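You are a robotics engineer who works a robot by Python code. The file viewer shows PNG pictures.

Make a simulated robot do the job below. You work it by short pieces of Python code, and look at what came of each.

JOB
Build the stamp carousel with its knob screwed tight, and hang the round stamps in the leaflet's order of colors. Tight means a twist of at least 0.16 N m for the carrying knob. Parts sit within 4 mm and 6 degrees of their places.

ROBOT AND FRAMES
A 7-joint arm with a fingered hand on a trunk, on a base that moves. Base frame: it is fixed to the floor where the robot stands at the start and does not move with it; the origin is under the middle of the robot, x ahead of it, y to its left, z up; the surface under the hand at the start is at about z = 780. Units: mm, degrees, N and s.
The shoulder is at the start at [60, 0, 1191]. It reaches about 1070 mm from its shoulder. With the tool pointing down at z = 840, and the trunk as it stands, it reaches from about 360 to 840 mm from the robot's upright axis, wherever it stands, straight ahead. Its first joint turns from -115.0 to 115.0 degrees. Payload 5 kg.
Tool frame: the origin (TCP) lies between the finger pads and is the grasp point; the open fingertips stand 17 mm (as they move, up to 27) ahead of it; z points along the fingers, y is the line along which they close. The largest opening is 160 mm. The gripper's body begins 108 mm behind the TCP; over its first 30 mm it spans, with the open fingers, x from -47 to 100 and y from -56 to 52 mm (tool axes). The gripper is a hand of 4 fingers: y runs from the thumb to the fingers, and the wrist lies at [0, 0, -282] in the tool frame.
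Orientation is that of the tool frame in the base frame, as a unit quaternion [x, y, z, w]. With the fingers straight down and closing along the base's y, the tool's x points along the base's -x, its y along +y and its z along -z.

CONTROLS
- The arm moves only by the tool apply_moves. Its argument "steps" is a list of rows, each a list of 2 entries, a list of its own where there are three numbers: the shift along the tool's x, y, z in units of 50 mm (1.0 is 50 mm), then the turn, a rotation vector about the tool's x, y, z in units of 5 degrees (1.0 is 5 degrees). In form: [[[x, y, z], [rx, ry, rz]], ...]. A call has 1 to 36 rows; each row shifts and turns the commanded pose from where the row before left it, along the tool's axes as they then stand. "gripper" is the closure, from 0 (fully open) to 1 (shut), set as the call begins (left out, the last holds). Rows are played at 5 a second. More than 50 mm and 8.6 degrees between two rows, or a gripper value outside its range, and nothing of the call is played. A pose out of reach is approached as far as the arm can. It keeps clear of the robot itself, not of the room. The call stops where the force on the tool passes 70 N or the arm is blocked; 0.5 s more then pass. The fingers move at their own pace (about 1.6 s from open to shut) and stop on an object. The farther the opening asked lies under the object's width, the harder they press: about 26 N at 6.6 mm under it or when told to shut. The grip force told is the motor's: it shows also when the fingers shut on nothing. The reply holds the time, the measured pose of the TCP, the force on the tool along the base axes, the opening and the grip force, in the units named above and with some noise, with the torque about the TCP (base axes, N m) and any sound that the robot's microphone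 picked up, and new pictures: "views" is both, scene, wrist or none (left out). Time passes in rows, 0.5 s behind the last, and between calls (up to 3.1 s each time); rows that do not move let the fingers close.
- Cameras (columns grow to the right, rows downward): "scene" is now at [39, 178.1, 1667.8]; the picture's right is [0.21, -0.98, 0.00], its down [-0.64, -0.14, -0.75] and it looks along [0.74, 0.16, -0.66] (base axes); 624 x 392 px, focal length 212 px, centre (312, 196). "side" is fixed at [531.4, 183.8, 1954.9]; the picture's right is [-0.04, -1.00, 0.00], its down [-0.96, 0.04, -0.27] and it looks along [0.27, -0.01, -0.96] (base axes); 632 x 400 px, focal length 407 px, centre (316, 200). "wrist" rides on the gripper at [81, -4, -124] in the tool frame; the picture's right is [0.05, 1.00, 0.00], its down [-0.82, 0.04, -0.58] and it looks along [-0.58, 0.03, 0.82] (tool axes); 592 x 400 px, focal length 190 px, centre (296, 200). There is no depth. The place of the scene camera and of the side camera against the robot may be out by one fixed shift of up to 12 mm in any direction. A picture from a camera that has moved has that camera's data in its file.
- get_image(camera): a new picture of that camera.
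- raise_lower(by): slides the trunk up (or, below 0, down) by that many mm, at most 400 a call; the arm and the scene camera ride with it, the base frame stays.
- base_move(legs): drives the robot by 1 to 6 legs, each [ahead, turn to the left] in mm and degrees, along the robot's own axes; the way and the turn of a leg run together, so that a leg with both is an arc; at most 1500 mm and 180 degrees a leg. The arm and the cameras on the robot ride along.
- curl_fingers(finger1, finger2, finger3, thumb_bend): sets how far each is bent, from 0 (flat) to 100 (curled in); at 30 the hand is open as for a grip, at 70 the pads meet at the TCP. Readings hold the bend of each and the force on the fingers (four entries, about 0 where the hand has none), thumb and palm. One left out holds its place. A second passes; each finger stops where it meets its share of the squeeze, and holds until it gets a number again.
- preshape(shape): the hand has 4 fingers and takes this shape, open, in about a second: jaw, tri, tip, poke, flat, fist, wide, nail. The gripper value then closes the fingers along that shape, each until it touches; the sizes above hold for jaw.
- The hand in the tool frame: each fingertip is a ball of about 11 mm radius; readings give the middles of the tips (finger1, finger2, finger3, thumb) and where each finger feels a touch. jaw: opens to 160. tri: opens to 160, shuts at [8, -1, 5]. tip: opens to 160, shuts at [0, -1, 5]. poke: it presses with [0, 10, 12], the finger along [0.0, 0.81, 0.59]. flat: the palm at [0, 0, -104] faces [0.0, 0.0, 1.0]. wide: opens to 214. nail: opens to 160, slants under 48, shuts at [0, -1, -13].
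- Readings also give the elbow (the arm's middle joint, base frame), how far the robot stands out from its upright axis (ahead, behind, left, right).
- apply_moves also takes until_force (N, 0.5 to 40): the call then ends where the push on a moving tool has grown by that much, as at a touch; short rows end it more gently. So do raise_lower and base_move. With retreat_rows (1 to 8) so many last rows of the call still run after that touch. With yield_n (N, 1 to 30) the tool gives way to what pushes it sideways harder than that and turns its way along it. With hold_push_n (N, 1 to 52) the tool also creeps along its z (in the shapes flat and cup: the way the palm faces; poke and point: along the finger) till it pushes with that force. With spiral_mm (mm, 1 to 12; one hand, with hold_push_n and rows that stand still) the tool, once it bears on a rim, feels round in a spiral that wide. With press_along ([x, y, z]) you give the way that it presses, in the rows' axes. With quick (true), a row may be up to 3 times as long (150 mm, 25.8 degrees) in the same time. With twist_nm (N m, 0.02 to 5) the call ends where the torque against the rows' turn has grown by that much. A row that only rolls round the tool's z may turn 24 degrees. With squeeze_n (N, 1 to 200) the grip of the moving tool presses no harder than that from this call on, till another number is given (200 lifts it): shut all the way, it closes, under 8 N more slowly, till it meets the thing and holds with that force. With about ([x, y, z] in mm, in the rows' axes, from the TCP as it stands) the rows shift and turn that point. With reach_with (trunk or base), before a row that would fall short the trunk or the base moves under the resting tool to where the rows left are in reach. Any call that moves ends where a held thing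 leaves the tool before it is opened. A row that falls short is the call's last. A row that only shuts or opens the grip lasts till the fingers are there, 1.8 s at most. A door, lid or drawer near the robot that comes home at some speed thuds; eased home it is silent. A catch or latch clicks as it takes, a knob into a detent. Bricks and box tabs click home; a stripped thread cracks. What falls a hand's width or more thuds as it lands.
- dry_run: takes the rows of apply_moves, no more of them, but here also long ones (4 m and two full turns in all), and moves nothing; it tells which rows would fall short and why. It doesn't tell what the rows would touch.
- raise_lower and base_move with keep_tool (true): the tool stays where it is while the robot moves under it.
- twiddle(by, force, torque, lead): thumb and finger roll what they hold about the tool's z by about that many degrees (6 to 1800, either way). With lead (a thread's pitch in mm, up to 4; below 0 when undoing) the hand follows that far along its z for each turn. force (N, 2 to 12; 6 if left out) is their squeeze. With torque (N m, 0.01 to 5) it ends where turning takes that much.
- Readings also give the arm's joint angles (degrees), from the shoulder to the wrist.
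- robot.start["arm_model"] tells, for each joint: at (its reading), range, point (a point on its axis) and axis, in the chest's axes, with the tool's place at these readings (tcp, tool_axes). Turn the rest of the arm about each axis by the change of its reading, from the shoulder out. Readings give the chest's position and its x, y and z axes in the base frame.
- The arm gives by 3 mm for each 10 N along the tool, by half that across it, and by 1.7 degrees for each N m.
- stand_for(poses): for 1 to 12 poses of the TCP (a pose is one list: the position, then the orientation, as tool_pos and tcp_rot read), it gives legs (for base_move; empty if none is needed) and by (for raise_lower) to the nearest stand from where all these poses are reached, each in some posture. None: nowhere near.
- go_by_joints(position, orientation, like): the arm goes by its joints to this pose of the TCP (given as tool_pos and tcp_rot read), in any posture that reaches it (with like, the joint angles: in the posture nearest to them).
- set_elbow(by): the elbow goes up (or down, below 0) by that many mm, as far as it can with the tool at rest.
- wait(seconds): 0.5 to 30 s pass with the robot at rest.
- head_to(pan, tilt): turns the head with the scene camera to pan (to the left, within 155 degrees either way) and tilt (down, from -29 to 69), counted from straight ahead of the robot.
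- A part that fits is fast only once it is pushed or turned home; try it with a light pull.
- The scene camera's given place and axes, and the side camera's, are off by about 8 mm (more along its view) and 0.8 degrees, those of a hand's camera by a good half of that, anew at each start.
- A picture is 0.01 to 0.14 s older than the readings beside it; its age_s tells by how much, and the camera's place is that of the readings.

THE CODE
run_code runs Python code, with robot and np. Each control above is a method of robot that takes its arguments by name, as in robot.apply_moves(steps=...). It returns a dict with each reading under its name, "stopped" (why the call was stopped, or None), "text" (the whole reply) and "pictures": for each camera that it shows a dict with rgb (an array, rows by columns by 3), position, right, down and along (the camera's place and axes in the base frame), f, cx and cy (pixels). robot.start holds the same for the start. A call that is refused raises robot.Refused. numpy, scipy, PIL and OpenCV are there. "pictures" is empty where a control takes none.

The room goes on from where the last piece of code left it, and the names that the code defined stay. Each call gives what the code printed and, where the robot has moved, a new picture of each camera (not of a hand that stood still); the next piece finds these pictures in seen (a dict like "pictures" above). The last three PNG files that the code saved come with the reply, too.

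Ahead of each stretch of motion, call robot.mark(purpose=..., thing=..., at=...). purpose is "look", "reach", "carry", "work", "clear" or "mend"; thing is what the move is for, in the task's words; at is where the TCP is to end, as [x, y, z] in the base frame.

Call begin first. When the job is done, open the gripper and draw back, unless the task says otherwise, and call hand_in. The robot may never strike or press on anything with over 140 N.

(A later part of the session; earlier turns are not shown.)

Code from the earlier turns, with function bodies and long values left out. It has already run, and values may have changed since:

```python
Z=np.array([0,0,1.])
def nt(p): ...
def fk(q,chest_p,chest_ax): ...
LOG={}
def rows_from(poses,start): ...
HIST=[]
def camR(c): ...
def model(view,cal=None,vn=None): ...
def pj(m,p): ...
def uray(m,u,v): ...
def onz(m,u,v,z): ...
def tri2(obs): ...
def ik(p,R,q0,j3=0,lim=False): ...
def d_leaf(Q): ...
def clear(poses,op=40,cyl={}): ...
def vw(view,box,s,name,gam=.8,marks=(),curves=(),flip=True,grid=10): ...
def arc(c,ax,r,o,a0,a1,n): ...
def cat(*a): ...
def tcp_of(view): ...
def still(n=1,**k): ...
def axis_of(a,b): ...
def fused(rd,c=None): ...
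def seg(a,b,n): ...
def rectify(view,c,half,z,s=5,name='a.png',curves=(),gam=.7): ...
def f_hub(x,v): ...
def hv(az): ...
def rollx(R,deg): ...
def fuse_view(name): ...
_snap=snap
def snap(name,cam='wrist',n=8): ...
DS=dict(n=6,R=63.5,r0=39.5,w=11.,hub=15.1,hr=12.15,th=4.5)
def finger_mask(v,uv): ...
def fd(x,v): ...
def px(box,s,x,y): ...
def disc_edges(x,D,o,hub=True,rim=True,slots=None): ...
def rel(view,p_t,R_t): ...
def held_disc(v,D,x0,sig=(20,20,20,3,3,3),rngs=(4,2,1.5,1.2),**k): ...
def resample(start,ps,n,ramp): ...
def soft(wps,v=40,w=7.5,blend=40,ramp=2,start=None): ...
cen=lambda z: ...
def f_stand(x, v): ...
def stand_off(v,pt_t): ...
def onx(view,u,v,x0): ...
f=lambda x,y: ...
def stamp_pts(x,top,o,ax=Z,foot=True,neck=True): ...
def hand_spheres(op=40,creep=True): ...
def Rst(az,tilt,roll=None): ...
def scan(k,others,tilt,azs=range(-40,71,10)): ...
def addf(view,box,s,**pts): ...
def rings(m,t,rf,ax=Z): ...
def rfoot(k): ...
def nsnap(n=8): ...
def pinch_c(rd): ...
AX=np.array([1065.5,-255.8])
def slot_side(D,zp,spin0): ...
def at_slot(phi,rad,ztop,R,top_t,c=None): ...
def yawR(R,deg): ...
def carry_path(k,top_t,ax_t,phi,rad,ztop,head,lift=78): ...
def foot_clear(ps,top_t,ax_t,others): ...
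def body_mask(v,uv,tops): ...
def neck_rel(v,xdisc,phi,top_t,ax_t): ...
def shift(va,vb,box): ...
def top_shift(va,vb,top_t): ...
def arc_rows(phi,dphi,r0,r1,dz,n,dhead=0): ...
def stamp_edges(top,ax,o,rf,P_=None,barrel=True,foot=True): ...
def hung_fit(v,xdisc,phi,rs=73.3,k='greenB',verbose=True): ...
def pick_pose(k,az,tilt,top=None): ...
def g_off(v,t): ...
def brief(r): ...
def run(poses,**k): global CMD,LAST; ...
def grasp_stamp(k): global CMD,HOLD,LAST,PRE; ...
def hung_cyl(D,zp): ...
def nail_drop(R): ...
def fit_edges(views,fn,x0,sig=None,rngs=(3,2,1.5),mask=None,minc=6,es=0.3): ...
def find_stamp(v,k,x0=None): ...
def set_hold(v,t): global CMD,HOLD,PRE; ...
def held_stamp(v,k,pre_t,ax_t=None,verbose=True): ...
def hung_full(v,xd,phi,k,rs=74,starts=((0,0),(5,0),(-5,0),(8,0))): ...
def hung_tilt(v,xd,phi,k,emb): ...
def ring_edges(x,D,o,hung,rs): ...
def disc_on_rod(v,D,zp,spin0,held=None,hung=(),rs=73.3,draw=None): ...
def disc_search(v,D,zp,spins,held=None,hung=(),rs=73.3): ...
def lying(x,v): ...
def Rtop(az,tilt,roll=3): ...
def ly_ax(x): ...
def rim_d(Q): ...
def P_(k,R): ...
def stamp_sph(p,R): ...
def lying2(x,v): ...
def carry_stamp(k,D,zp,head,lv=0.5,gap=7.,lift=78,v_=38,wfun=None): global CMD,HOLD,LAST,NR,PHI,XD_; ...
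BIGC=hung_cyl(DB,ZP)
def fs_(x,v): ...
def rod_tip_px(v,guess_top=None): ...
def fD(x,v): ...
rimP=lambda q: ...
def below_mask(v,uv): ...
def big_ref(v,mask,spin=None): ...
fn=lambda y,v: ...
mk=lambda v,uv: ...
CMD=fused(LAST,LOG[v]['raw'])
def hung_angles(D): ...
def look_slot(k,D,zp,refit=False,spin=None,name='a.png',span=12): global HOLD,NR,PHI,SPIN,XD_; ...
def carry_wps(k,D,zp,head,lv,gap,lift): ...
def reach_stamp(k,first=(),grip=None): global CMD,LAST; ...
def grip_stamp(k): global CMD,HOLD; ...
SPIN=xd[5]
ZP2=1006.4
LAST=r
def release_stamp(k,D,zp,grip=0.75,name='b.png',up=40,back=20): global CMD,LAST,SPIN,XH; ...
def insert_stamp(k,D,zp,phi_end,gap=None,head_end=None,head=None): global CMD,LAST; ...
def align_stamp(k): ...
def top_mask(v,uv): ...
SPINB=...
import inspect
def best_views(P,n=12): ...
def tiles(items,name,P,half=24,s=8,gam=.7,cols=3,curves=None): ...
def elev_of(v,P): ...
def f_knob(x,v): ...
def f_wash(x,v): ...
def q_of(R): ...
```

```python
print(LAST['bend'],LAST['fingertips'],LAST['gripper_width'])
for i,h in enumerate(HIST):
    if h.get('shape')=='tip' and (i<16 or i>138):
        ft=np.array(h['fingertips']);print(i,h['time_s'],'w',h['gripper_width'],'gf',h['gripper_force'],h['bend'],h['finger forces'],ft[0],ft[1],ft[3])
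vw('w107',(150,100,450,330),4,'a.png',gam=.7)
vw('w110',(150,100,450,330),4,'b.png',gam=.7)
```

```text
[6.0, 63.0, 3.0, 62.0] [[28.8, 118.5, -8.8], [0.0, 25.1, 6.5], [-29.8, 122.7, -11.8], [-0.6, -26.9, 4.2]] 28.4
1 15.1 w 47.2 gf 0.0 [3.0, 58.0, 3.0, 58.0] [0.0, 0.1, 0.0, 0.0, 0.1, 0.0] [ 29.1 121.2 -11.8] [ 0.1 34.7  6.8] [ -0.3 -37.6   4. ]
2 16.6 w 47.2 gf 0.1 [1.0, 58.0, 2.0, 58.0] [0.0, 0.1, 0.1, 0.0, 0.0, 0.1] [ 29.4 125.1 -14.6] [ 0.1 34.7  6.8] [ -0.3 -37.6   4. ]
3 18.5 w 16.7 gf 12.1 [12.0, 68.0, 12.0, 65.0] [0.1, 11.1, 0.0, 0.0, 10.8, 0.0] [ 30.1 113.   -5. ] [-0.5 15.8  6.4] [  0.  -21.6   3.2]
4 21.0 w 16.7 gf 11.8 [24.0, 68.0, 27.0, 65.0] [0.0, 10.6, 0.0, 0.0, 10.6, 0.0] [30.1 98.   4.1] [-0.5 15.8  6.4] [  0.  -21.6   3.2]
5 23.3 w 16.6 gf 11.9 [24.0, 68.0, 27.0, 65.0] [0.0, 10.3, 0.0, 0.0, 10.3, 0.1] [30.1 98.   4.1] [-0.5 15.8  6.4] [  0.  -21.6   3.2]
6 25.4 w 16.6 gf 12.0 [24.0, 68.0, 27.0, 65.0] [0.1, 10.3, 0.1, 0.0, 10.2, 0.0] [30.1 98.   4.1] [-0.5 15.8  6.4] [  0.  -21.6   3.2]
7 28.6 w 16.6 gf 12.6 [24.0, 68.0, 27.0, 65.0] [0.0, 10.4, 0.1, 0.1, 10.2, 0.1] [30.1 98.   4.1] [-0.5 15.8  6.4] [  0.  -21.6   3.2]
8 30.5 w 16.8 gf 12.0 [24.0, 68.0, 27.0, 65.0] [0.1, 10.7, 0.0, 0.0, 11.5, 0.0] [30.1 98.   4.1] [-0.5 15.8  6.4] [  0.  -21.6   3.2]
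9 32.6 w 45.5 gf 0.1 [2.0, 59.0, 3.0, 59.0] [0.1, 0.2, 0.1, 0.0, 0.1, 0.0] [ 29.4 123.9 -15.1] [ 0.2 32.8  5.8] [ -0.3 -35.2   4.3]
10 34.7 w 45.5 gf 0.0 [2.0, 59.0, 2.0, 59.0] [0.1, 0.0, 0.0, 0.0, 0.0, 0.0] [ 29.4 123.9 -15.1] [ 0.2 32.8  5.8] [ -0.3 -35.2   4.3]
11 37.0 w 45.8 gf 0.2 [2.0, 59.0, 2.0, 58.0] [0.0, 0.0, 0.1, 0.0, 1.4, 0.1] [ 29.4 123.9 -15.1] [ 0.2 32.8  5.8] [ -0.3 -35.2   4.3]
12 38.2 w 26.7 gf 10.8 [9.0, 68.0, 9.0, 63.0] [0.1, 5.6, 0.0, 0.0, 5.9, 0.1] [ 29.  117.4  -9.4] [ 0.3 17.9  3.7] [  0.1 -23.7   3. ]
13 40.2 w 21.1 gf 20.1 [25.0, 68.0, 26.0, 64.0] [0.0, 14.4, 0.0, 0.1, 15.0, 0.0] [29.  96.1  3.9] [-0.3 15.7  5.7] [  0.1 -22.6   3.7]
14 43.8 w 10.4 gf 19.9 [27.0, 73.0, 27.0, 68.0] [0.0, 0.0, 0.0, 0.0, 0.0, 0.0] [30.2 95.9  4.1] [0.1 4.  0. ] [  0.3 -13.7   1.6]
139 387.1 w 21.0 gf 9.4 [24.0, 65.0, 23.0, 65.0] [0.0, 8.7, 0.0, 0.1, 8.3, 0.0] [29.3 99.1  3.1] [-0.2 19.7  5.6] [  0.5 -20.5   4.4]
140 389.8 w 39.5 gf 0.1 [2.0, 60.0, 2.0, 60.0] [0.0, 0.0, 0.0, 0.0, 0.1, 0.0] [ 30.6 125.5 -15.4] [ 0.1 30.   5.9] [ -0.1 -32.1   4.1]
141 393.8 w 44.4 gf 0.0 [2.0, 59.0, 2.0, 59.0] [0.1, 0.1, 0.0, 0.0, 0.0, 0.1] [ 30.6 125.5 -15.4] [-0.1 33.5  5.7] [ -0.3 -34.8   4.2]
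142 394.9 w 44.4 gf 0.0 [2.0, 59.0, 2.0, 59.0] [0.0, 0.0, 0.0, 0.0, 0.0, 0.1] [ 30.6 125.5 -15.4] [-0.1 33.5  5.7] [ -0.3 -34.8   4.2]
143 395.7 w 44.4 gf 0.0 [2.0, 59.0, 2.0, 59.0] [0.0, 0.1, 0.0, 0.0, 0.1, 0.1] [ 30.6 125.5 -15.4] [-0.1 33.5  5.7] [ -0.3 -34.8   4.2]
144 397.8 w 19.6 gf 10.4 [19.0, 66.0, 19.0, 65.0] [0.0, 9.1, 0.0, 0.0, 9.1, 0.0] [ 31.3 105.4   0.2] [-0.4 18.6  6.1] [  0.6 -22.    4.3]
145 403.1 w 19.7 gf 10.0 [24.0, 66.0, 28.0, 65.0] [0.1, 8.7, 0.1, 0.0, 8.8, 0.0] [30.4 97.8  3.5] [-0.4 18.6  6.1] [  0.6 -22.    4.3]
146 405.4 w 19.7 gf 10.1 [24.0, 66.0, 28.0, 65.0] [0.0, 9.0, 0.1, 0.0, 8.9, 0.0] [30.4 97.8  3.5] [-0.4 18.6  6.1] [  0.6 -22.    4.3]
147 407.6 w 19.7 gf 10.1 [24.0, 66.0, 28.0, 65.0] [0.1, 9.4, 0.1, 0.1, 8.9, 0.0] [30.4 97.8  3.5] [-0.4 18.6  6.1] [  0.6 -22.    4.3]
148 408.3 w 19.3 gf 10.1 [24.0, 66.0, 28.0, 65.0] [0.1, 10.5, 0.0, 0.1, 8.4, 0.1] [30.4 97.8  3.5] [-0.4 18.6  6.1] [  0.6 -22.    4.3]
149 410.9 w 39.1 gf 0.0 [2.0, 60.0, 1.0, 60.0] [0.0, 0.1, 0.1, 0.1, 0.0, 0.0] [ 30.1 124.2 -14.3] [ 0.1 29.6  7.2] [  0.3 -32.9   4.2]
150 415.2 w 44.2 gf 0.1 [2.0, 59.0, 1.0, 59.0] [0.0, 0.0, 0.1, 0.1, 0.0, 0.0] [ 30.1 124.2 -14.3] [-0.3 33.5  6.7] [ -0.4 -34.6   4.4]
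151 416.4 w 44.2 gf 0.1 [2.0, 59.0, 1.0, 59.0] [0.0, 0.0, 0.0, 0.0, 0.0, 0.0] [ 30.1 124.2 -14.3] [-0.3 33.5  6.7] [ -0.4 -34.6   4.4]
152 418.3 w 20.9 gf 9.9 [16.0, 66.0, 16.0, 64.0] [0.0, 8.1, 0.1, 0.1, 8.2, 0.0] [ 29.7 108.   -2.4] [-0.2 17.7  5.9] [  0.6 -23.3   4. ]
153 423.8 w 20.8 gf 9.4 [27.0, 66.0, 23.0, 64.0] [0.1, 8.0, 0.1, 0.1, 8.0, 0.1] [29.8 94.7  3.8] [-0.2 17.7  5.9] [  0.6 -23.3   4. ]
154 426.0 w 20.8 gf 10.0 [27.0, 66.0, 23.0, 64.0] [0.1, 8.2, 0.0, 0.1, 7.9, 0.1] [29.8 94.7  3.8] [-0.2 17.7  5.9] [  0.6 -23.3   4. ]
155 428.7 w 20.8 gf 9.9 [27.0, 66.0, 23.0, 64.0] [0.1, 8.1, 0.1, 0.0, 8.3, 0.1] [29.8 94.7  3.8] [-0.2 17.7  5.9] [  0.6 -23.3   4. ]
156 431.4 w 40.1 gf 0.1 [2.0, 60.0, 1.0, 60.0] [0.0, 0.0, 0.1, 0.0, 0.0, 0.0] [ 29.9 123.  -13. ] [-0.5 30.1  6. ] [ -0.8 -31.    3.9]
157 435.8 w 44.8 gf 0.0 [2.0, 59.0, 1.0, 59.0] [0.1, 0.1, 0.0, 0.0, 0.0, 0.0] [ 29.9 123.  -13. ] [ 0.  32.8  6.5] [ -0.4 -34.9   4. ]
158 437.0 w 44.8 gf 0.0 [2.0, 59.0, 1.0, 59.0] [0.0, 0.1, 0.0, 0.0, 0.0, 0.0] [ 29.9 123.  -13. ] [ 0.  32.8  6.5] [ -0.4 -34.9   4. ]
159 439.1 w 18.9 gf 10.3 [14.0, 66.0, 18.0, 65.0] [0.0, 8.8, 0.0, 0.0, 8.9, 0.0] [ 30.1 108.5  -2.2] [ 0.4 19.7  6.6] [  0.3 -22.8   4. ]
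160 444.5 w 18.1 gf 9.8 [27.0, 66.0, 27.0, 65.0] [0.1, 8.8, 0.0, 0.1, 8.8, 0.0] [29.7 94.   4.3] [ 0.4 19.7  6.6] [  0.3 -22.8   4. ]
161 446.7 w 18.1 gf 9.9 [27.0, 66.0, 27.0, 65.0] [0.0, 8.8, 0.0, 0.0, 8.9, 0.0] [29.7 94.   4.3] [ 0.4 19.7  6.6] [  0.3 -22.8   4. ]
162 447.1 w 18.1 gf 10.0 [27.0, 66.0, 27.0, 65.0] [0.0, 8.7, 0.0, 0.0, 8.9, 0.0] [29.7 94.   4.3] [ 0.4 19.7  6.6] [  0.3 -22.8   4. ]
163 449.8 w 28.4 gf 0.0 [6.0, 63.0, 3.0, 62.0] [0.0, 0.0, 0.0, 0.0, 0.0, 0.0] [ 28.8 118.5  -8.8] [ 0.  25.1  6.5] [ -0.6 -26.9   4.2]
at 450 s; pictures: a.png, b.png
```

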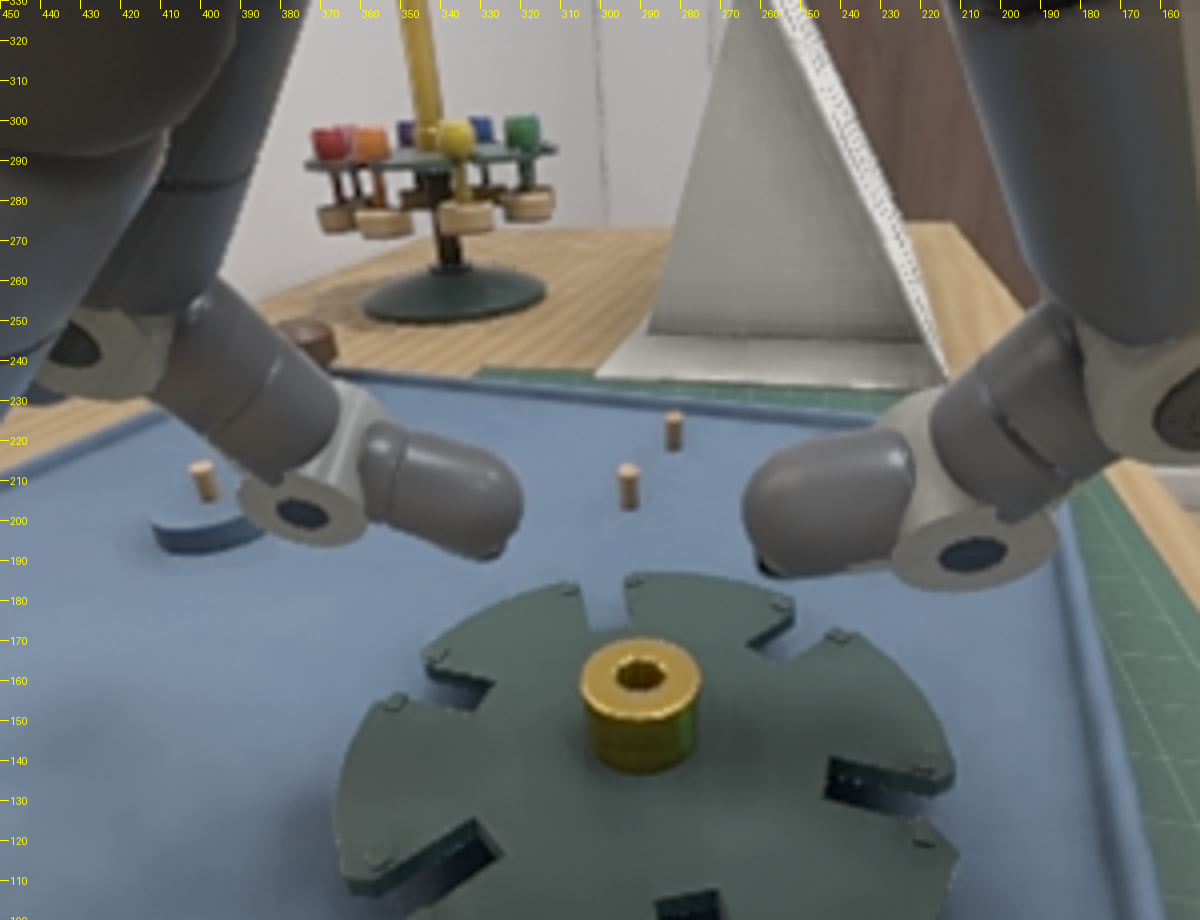

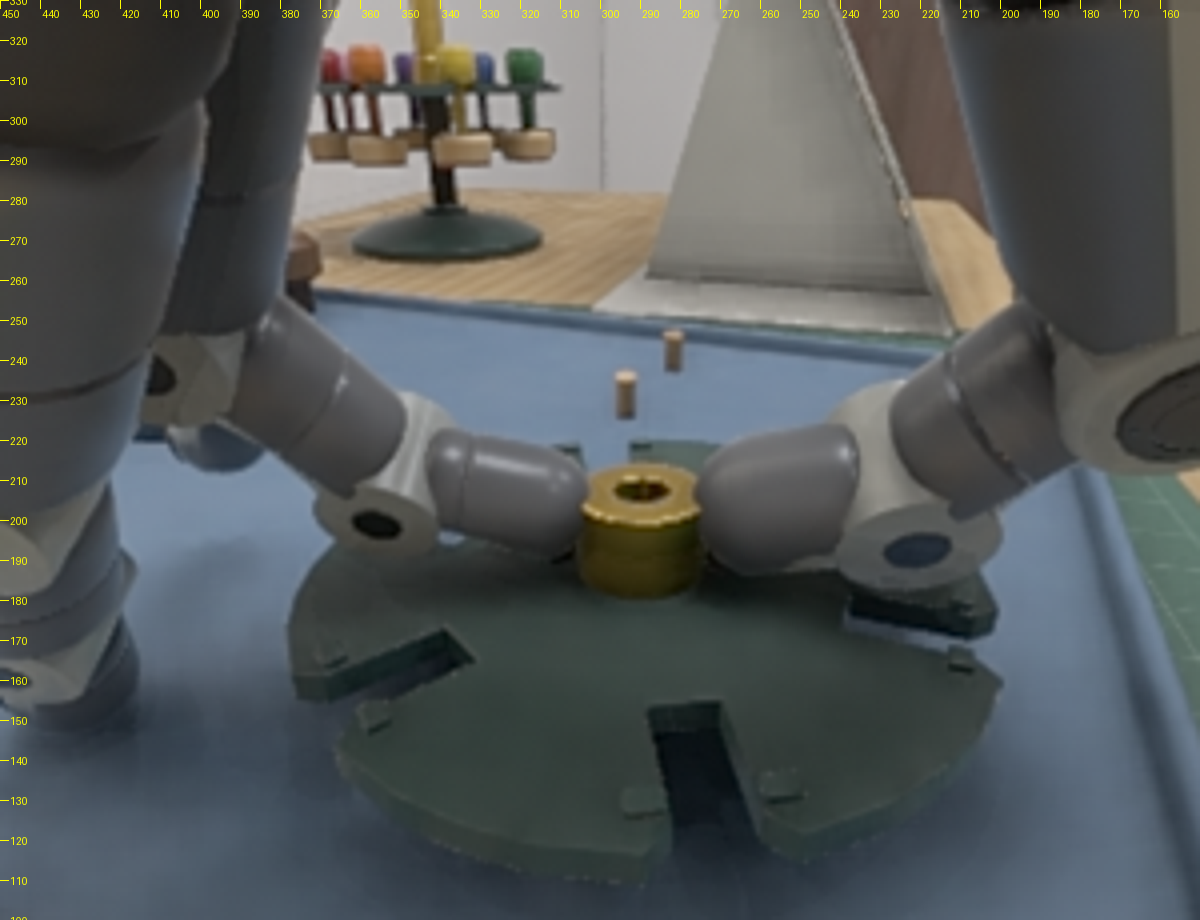

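```python
def in_tool(v,u,w,x):
    p,R=tcp_of(v);o,d=uray(model(v),u,w);o=R.T@(o-p);d=R.T@d;return o+d*(x-o[0])/d[0]
for nm,u,w,x in(('f knuckle cap',376.5,202,12),('cap edge out',392.5,207,12),('cap edge low',374,194,12),('cap edge in',360.5,198,12),('t cap',207,191.5,15),('t cap out',186,194,15),('t cap low',208,182.5,15),('t cap in',228,189,15),('f mid cap',432,245,12),('t mid cap',152,228,15),('f tip',319.5,204,0),('t tip',264.5,202,0),('f nail',330,190.5,6),('t nail',259,186,8)):
    print(nm,in_tool('w107',u,w,x).round(1))
print(LOG['w107']['read']['fingertips'])
c=nsnap(4);snap('s9','side',6);vw('s9',(320,200,460,320),8,'a.png',gam=.7)
print([ (k,onz(model('s9'),u,w,800).round()) for k,(u,w) in dict(ped=(358,263),pedR=(366.5,262.5)).items()])
for o in best_views([656,80,795],40):
    if int(o[1][1:])>112:print(o)
```

```text
f knuckle cap [ 12.   53.9 -24.1]
cap edge out [ 12.   62.4 -28.8]
cap edge low [ 12.   55.4 -14.7]
cap edge in [ 12.   44.6 -20.2]
t cap [ 15.  -52.9 -24.5]
t cap out [ 15.  -64.  -28.1]
t cap low [ 15.  -56.3 -13.8]
t cap in [ 15.  -41.2 -20.7]
f mid cap [ 12.   69.5 -59.1]
t mid cap [ 15.  -66.3 -57.3]
f tip [  0.   19.7 -12.4]
t tip [  0.  -19.9 -12.7]
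f nail [ 6.  27.8 -3. ]
t nail [  8.  -24.7  -4.2]
[[30.4, 125.2, -15.5], [-0.2, 30.3, -12.0], [-30.9, 125.1, -15.0], [-0.6, -32.5, -14.9]]
[('ped', array([658.,  78., 800.])), ('pedR', array([658.,  54., 800.]))]
(245, 'w148', [30.0, 164.0], 423, 'elev', 27, 'az', -59)
at 450 s; pictures: a.png
```

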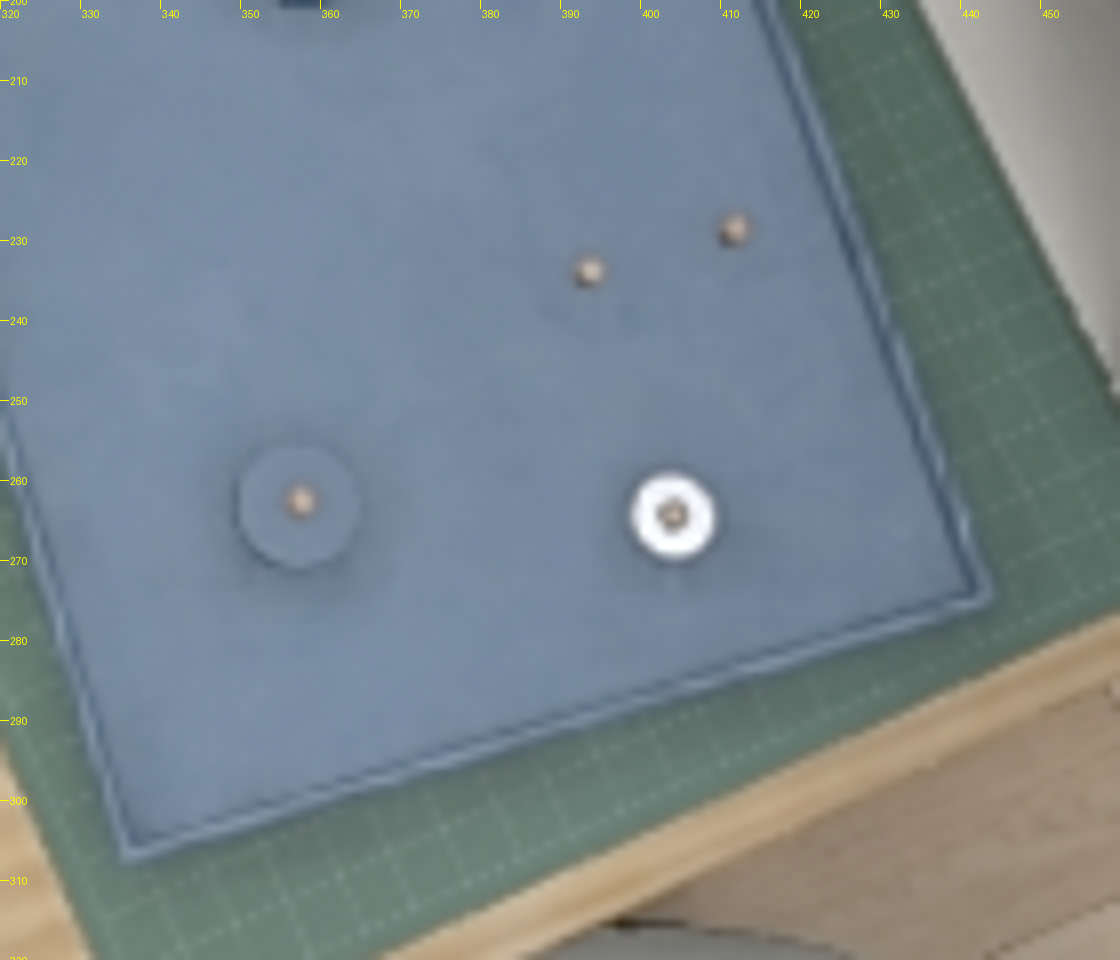

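```python
robot.mark(purpose='reach',thing='stand from where an upright hand reaches washer, knob and rod',at=np.round(LAST['tool_pos']).tolist())
r=robot.base_move(legs=[[0,-54],[110,0],[0,34]],keep_tool=True)
LAST=r;HIST.append({a:b for a,b in r.items() if a!='pictures'});print(r['text'])
print(CMD[0],nt([*r['robot x, y, heading'][:2],0]))
```

```text
time_s: 465.8
tool_pos: [1003.1, -255.1, 1069.1]
tcp_rot: [0.071, 0.976, -0.013, 0.207]
ft_force: [0.4, 0.3, 0.3]
torque: [0.0, 0.03, -0.03]
gripper_width: 28.4
gripper_force: 0.1
shape: tip
bend: [2.0, 63.0, 3.0, 62.0]
finger forces: [0.1, 0.0, 0.0, 0.1, 0.1, 0.1]
fingertips: [[30.2, 123.7, -12.2], [0.0, 25.1, 6.5], [-30.4, 120.6, -12.1], [-0.6, -26.9, 4.2]]
joint angles: [24.5, 31.0, 39.6, 99.7, -49.6, 42.3, -66.1]
elbow: [547.5, -321.7, 1504.1]
trunk travel left (down, up): [-799.0, 191.0]
robot x, y, heading: [281.5, -214.8, -7.8]
stands out: [758.0, 302.0, 345.0, 345.0]
chest position: [282.3, -212.0, 1189.0]
chest axes: [[0.9904, -0.138, -0.0001], [0.138, 0.9904, 0.0002], [0.0, -0.0002, 1.0]]
head pan, tilt: [12.3, 41.0]
[1004.479 -247.181 1069.991] [ 184.245 -302.382    0.   ]
at 466 s; pictures: scene, wrist, side
```

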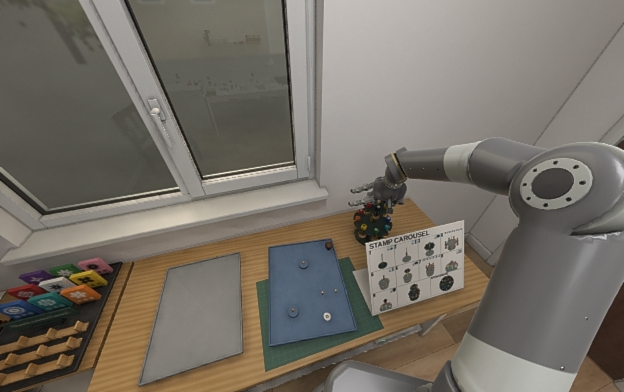

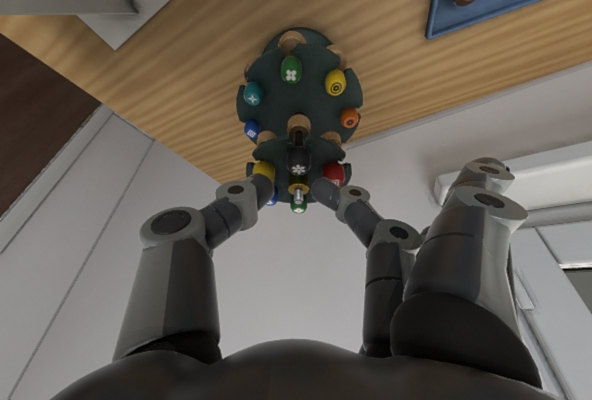

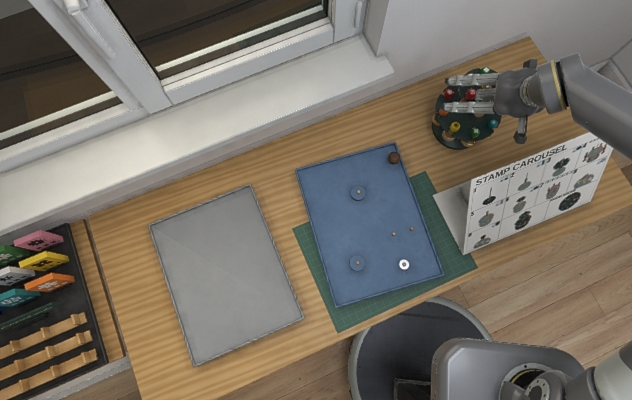

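```python
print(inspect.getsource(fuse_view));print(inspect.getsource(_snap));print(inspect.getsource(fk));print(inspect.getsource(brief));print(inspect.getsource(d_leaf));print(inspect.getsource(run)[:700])
CHP=np.array(LAST['chest position']);CHA=LAST['chest axes']
v=nsnap(10);print(v,tcp_of(v)[0],LAST['tool_pos'])
x,inf=disc_on_rod(v,DS,ZP2,SPIN,None,hung_angles(DS),DS['r0']+5.6)
y,_=big_ref(v,top_mask,SPINB)
```

```text
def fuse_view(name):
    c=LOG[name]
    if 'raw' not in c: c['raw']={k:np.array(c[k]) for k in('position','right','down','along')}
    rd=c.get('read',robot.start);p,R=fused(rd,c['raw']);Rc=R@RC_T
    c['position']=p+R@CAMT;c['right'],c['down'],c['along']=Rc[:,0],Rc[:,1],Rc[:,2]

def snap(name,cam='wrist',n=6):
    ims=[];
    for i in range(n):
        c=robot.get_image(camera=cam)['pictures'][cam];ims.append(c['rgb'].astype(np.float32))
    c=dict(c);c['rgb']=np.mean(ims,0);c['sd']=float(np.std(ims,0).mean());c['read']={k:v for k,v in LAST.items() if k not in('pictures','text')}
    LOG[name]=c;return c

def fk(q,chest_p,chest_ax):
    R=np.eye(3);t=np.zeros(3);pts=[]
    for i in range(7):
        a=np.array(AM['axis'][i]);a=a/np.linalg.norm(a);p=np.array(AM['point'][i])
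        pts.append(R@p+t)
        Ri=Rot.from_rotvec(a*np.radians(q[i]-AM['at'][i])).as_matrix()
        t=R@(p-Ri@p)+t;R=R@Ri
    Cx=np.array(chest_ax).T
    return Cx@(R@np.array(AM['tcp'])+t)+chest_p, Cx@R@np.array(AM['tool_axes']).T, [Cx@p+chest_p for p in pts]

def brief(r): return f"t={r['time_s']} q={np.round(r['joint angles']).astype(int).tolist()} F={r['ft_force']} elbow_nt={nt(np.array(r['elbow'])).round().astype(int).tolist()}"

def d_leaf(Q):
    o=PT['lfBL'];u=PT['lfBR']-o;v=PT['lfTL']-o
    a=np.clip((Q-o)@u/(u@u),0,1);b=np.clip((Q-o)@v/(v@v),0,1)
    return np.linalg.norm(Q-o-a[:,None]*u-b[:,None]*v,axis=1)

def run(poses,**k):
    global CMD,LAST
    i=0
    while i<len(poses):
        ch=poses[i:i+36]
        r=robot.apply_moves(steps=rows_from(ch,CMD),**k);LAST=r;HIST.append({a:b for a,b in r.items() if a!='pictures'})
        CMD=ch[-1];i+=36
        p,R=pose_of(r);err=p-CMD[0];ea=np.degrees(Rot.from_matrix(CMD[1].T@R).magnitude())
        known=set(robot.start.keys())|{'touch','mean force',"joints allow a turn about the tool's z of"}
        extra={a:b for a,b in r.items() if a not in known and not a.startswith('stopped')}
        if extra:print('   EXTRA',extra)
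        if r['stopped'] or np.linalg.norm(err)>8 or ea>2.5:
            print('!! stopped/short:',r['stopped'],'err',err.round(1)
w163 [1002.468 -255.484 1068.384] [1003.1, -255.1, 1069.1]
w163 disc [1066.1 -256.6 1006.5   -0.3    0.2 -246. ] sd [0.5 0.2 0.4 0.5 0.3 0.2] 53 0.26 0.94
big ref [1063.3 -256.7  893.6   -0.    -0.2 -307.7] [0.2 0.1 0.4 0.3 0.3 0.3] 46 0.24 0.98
at 466 s; pictures: none, as the robot has not moved
```

```python
CMD=fused(LAST)
WSH=np.array([648.5,-51.2,799.1]);RW=Rst(-40,0,2.5)
def above_washer(h,R=RW): return WSH+Z*h-R@np.array([0,-1.3,0])
p0,R0=CMD
wps=[(np.array([940,-120,1085.]),Rst(-15,15,1)),(np.array([760,-10,1010.]),Rst(-33,3,2)),(above_washer(90),RW),(above_washer(28),RW)]
ps=soft(wps,v=42,w=7,blend=50)
cy=dict(BIGC);cy.update(hung_cyl(DS,ZP2));cy['knob']=(np.array([961.4,-48.6,827.3]),18)
print(len(ps),clear(ps[:6],160,cy),clear(ps[4:],60,cy))
print(robot.dry_run(steps=rows_from(ps,CMD))['text'])
q=LAST['joint angles']
for nm,p,R in(('washer',above_washer(-10),RW),('rod',np.array([*AX,1030.]),Rst(-4,0,2.5)),('rod hi',np.array([*AX,1090.]),Rst(-4,0,0)),('knob',np.array([961.4,-48.6,820.]),Rst(-4,0,0))):
    qq,e,pts=ik(p,R,q,30);print(nm,qq.round(),round(e,2))
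```

```text
17 {'leaf': (37, 5, 7), 'yellowS_h': (55, 0, 6), 'redS_h': (53, 0, 0), 'black_h': (59, 2, 6)} {'leaf': (45, 2, 7)}
every row is in reach
fingertips at the last pose, as now bent (base frame): [[705.0, 63.0, 845.0], [666.0, -30.0, 821.0], [750.0, 23.0, 844.0], [633.0, -70.0, 822.0]]
washer [ -6.  45.  30. 137. -97.  23.  55.] 0.0
rod [   9.   57.   30.   52.  -50.   90. -106.] 0.0
rod hi [   7.   55.   30.   47.  -55.  100. -110.] 0.0
knob [ -4.  62.  30.  80. -51.  56. -63.] 0.0
at 466 s; pictures: scene, wrist, side
```

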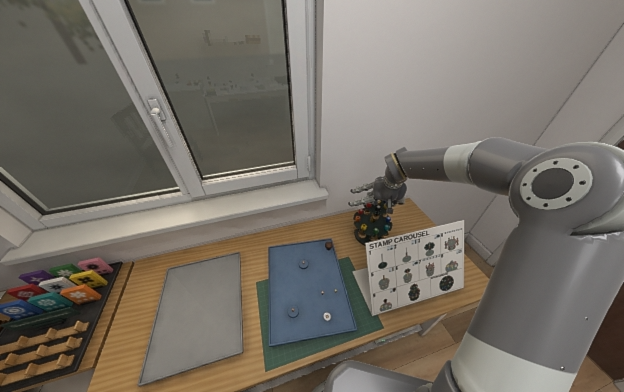

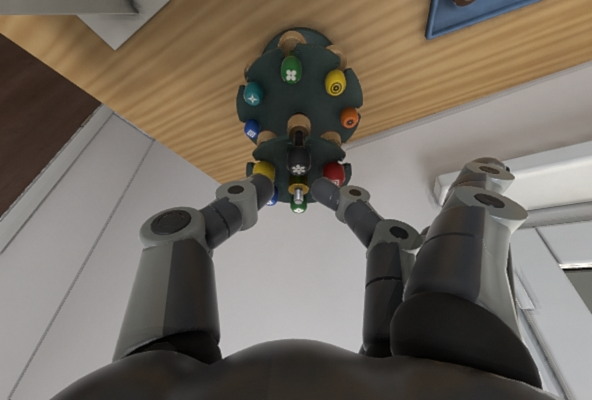

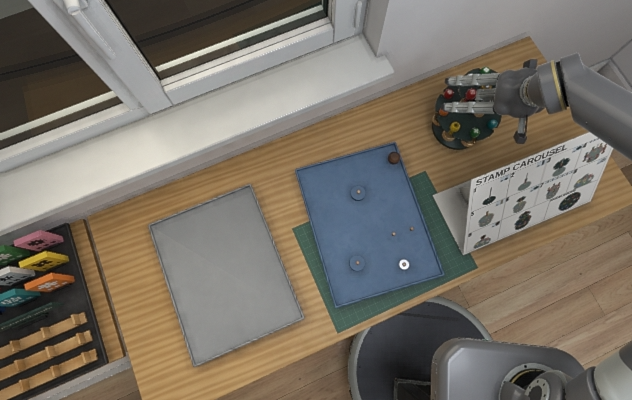

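```python
robot.mark(purpose='reach',thing='washer',at=above_washer(-10).round().tolist())
r=robot.preshape(shape='nail');LAST=r
r=run(ps,gripper=0.755)
def f_wtop(x,v):
    o=model(v)[0];c=np.array(x[:3]);ax=axis_of(x[3],x[4]) if len(x)>3 else Z
    return cat(arc(c,ax,14.0,o,0,350,36),arc(c,ax,5.46,o,0,340,18))
v=nsnap(10);p,R=tcp_of(v);print(v,p,LAST['fingertips'])
xw2,sd,inf=fit_edges([v],f_wtop,WSH,sig=[5,5,1],rngs=(5,3,2,1.3),minc=5,mask=finger_mask);print(xw2,sd,inf['n'],inf['med'],inf['inl'])
vw(v,(190,90,400,260),6,'a.png',gam=.7,curves=[pj(model(v),f_wtop(xw2,v)[0])])
```

```text
err [ 1.1 -0.3 -1.3] 0.3 t=470.6 q=[-22, 34, 14, 138, -52, 10, 22] F=[0.2, 0.4, 1.4] elbow_nt=[485, -350, 1489]
w164 [649.713 -50.948 826.102] [[29.6, 125.3, -15.4], [-0.5, 30.0, -11.5], [-30.1, 122.7, -13.1], [-0.4, -32.8, -14.1]]
[647.942 -51.12  799.017] [0.283 0.218 0.641] 54 0.06251224086098538 0.9629629629629629
at 471 s; pictures: scene, wrist, side, a.png
```

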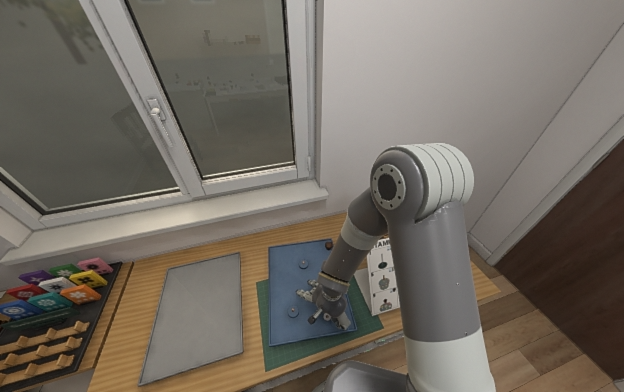

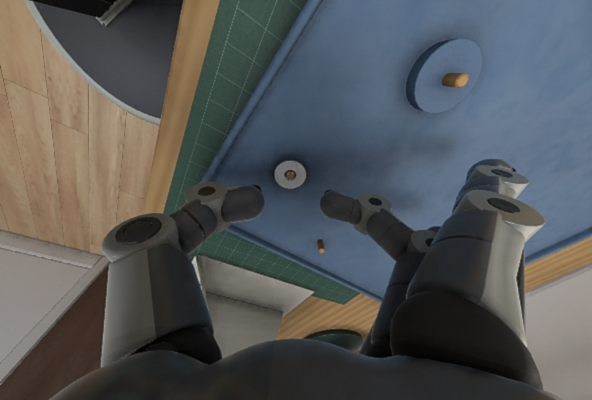

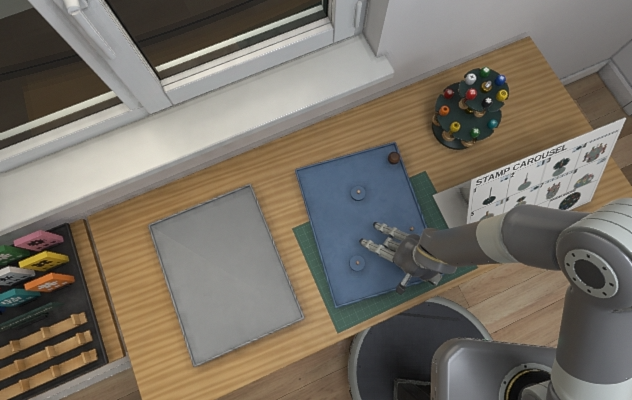

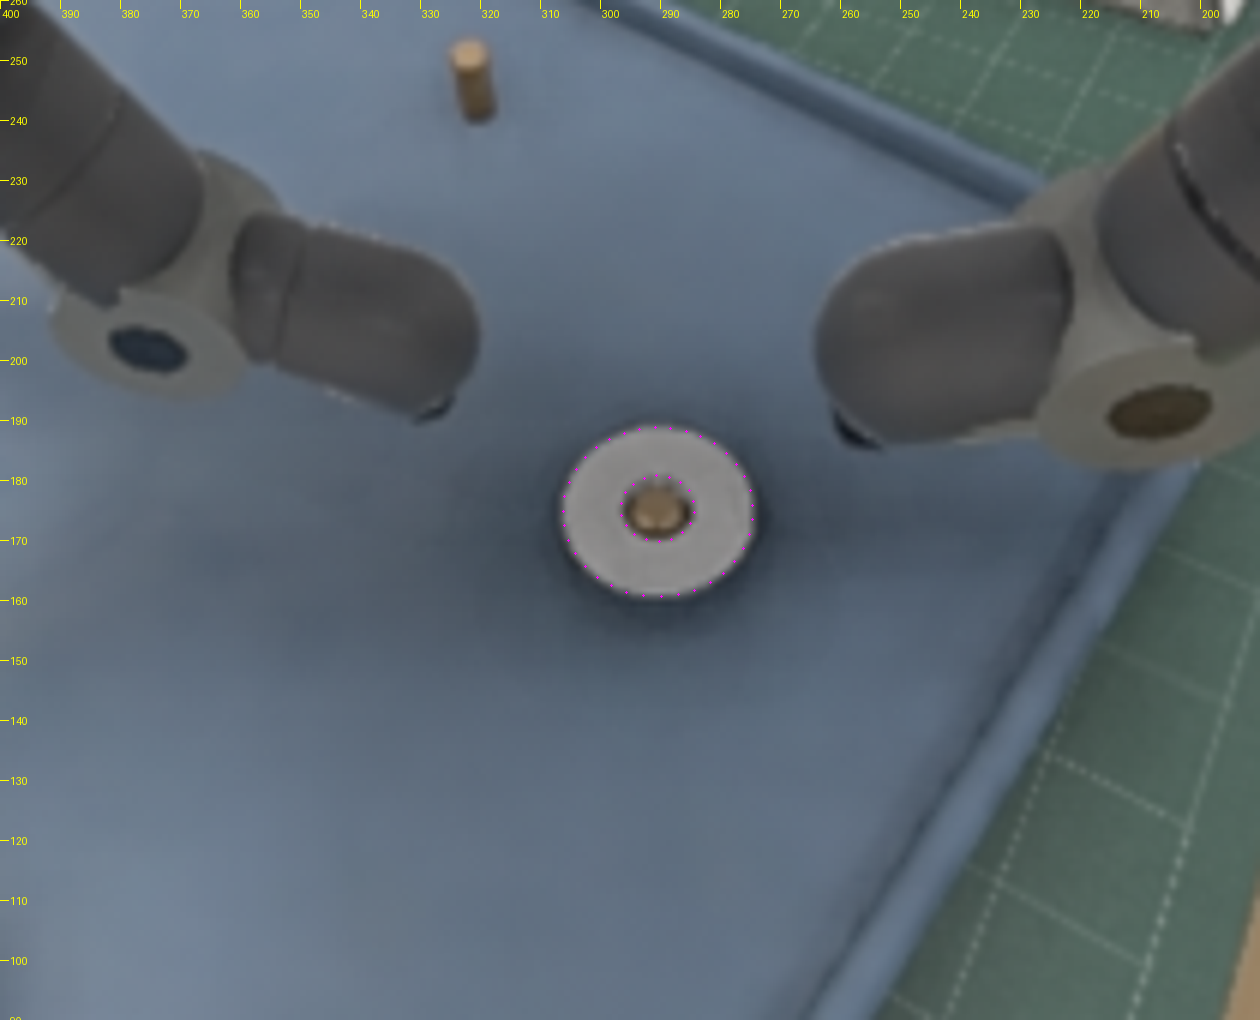

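```python
snap('s10','side',8);snap('c10','scene',8)
WSH=xw2.copy();WSH[2]=799.1
GW=np.array([-0.4,-1.3,-13.])
tgt=lambda zc:np.array([WSH[0],WSH[1],zc])-RW@GW
pa,Ra=rel(v,tgt(806),RW);p0=CMD[0]
ps=[(p0+(pa-p0)*np.array([fx,fx,fz]),Ra) for fx,fz in((.6,.2),(1,.5),(1,.8),(1,1))]
ps2=[(pa-Z*d,Ra) for d in np.arange(1.5,9.1,1.5)]
print(robot.dry_run(steps=rows_from(ps+ps2,CMD))['text'])
r=run(ps+ps2,until_force=1.5)
v=nsnap(10);p,R=tcp_of(v);print(v,p,LAST['fingertips'],LAST['finger forces'],LAST.get('touch'))
xw2,sd,inf=fit_edges([v],f_wtop,WSH,sig=[5,5,1],rngs=(5,3,2,1.3),minc=5);print(xw2,sd,inf['n'],inf['med'],inf['inl'],'in tool',R.T@(xw2-p))
print('tips z',[(p+R@np.array(t)).round(1) for t in LAST['fingertips']])
vw(v,(190,120,400,280),6,'a.png',gam=.7,curves=[pj(model(v),f_wtop(xw2,v)[0])])
```

```text
every row is in reach
fingertips at the last pose, as now bent (base frame): [[706.0, 66.0, 806.0], [668.0, -26.0, 798.0], [750.0, 26.0, 804.0], [627.0, -74.0, 797.0]]
!! stopped/short: stopped in row 10: the force on the tool changed by as much as was asked; the commanded pose now lies on the row's line, as far along as the tool got err [-0.1  0.4  3. ] 0.1 t=473.6 q=[-34, 40, 2, 137, -52, 1, 29] F=[0.2, 0.3, 1.8] elbow_nt=[517, -303, 1460]
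w165 [648.323 -48.709 787.558] [[29.6, 125.3, -15.4], [-0.5, 30.0, -11.5], [-30.1, 122.7, -13.1], [-0.3, -32.1, -14.7]] [0.0, 0.0, 0.0, 0.0, 0.5, 0.0] [None, None, None, [-0.5, -32.8, -0.2]]
[647.475 -50.875 799.131] [0.294 0.225 0.481] 51 0.09563018995029988 0.9411764705882353 in tool [ -0.763  -1.683 -11.659]
tips z [array([705.1,  65.9, 808.5]), array([667.5, -26.4, 800.4]), array([749.4,  25.8, 806.3]), array([627.6, -74. , 800.8])]
at 474 s; pictures: scene, wrist, side, a.png
```

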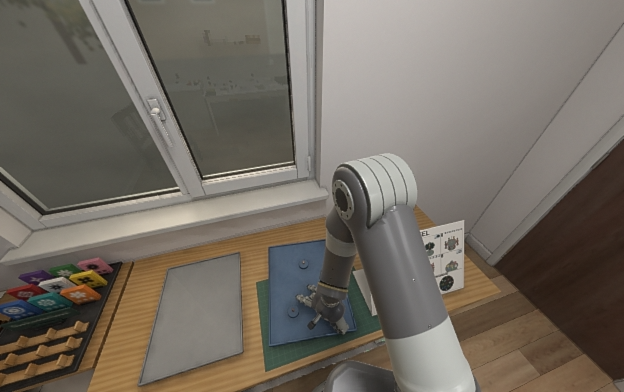

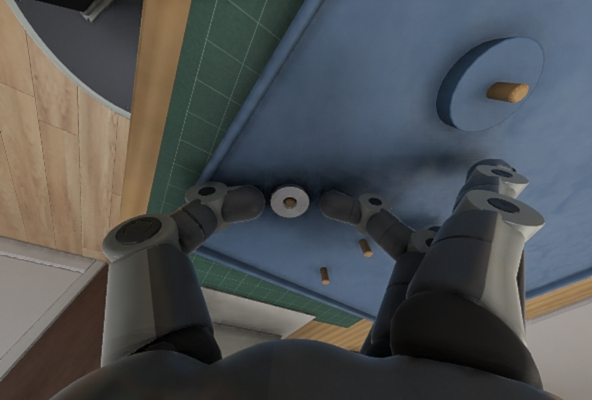

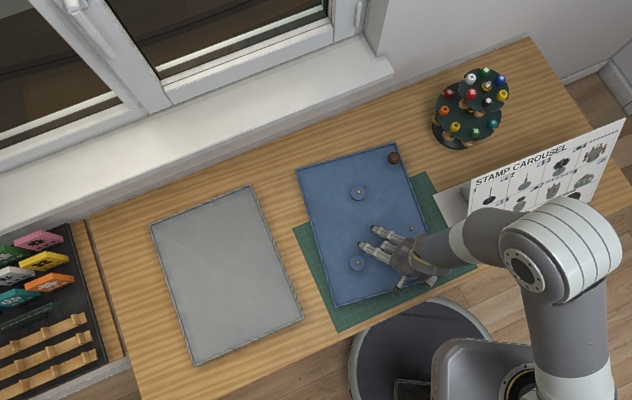

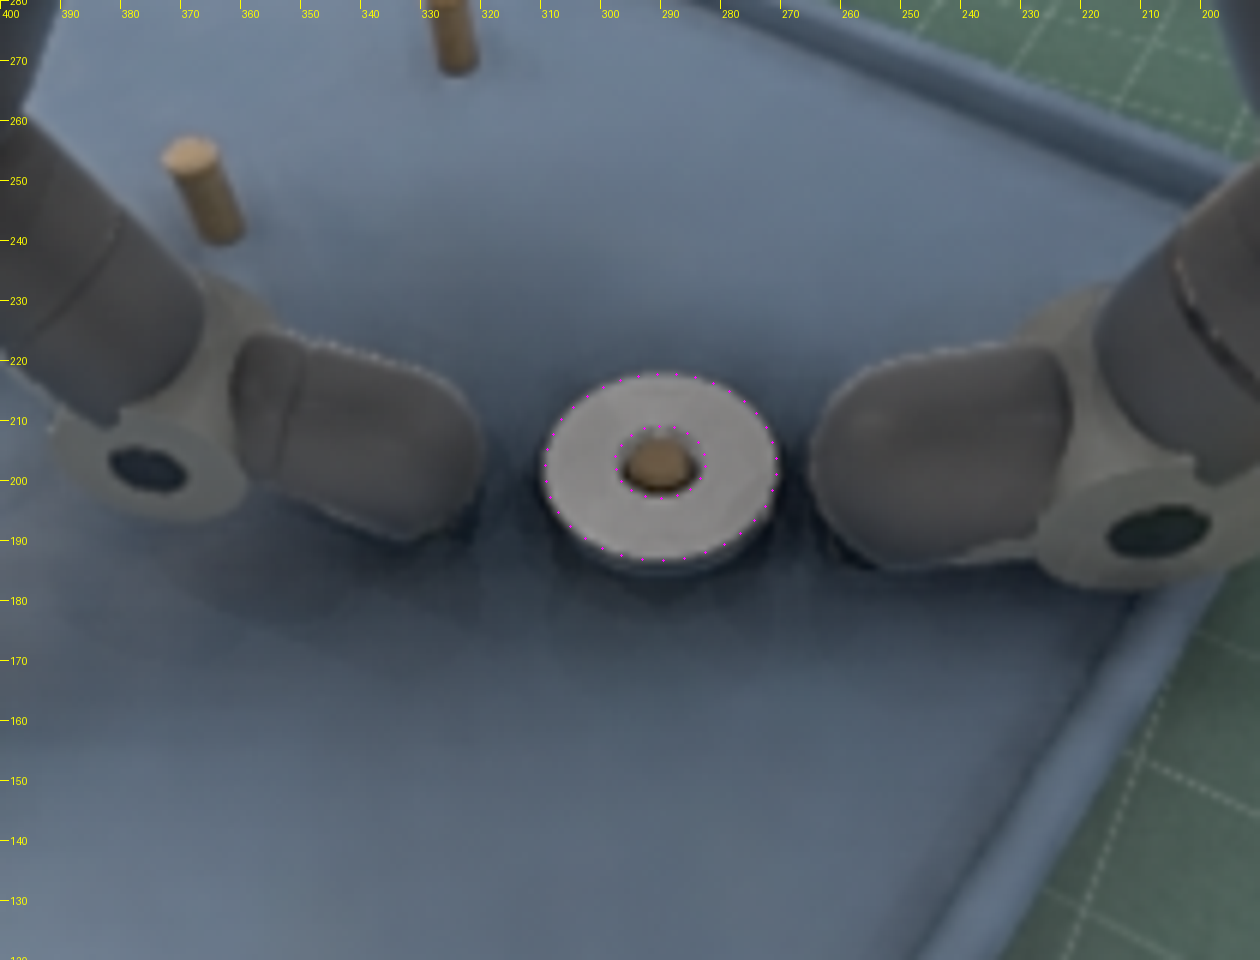

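```python
r=still(4,gripper=0.86,squeeze_n=10)
def held_washer(v,guess,name='a.png',sig=(3,3,2,6,6)):
    p,R=tcp_of(v)
    def mk(v,uv):
        m=model(v);ok=np.ones(len(uv),bool)
        for i in(1,3):
            q=p+R@np.array(LOG[v]['read']['fingertips'][i]);ok&=np.linalg.norm(uv-pj(m,q),axis=1)>(12.5 if i==1 else 14.5)*190/((q-m[0])@m[1][:,2])
        return ok
    x,sd,inf=fit_edges([v],f_wtop,[*(p+R@guess),0,0],sig=sig,rngs=(4,2,1.3,1.1),minc=5,mask=mk)
    print(v,'washer',x.round(2),sd.round(2),inf['n'],round(inf['med'],2),round(inf['inl'],2),'in tool',(R.T@(x[:3]-p)).round(2))
    vw(v,(230,140,350,250),10,name,gam=.7,curves=[pj(model(v),f_wtop(x,v)[0])])
    return x,R.T@(x[:3]-p)
v=nsnap(10);p,R=tcp_of(v);print(v,p,LAST['gripper_width'],LAST['fingertips'],LAST['finger forces'],LAST.get('touch'))
xh,WT=held_washer(v,np.array([-.76,-1.7,-11.6]))
print('tips z',[(p+R@np.array(t)).round(1) for t in LAST['fingertips']])
```

```text
err [0.5 0.4 0.5] 0.1 t=475.9 q=[-35, 40, 2, 137, -52, 0, 29] F=[-0.6, -0.3, 1.0] elbow_nt=[521, -301, 1458]
w166 [648.477 -48.806 787.474] 20.9 [[29.8, 113.0, -5.6], [0.0, 19.3, -11.9], [-31.0, 113.7, -4.9], [0.2, -24.9, -14.1]] [0.0, 0.2, 0.1, 0.1, 0.5, 0.0] [None, None, None, [-0.4, -25.1, -1.4]]
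w166 washer [648.53 -51.1  798.61   7.25   0.16] [1.   0.75 1.65 2.3  1.61] 16 0.15 0.88 in tool [ -1.53  -1.21 -11.2 ]
tips z [array([697.7,  56.8, 798.2]), array([660.4, -34.4, 800.2]), array([744.8,  18.4, 797.7]), array([632. , -68.3, 800.4])]
at 476 s; pictures: scene, wrist, side, a.png
```

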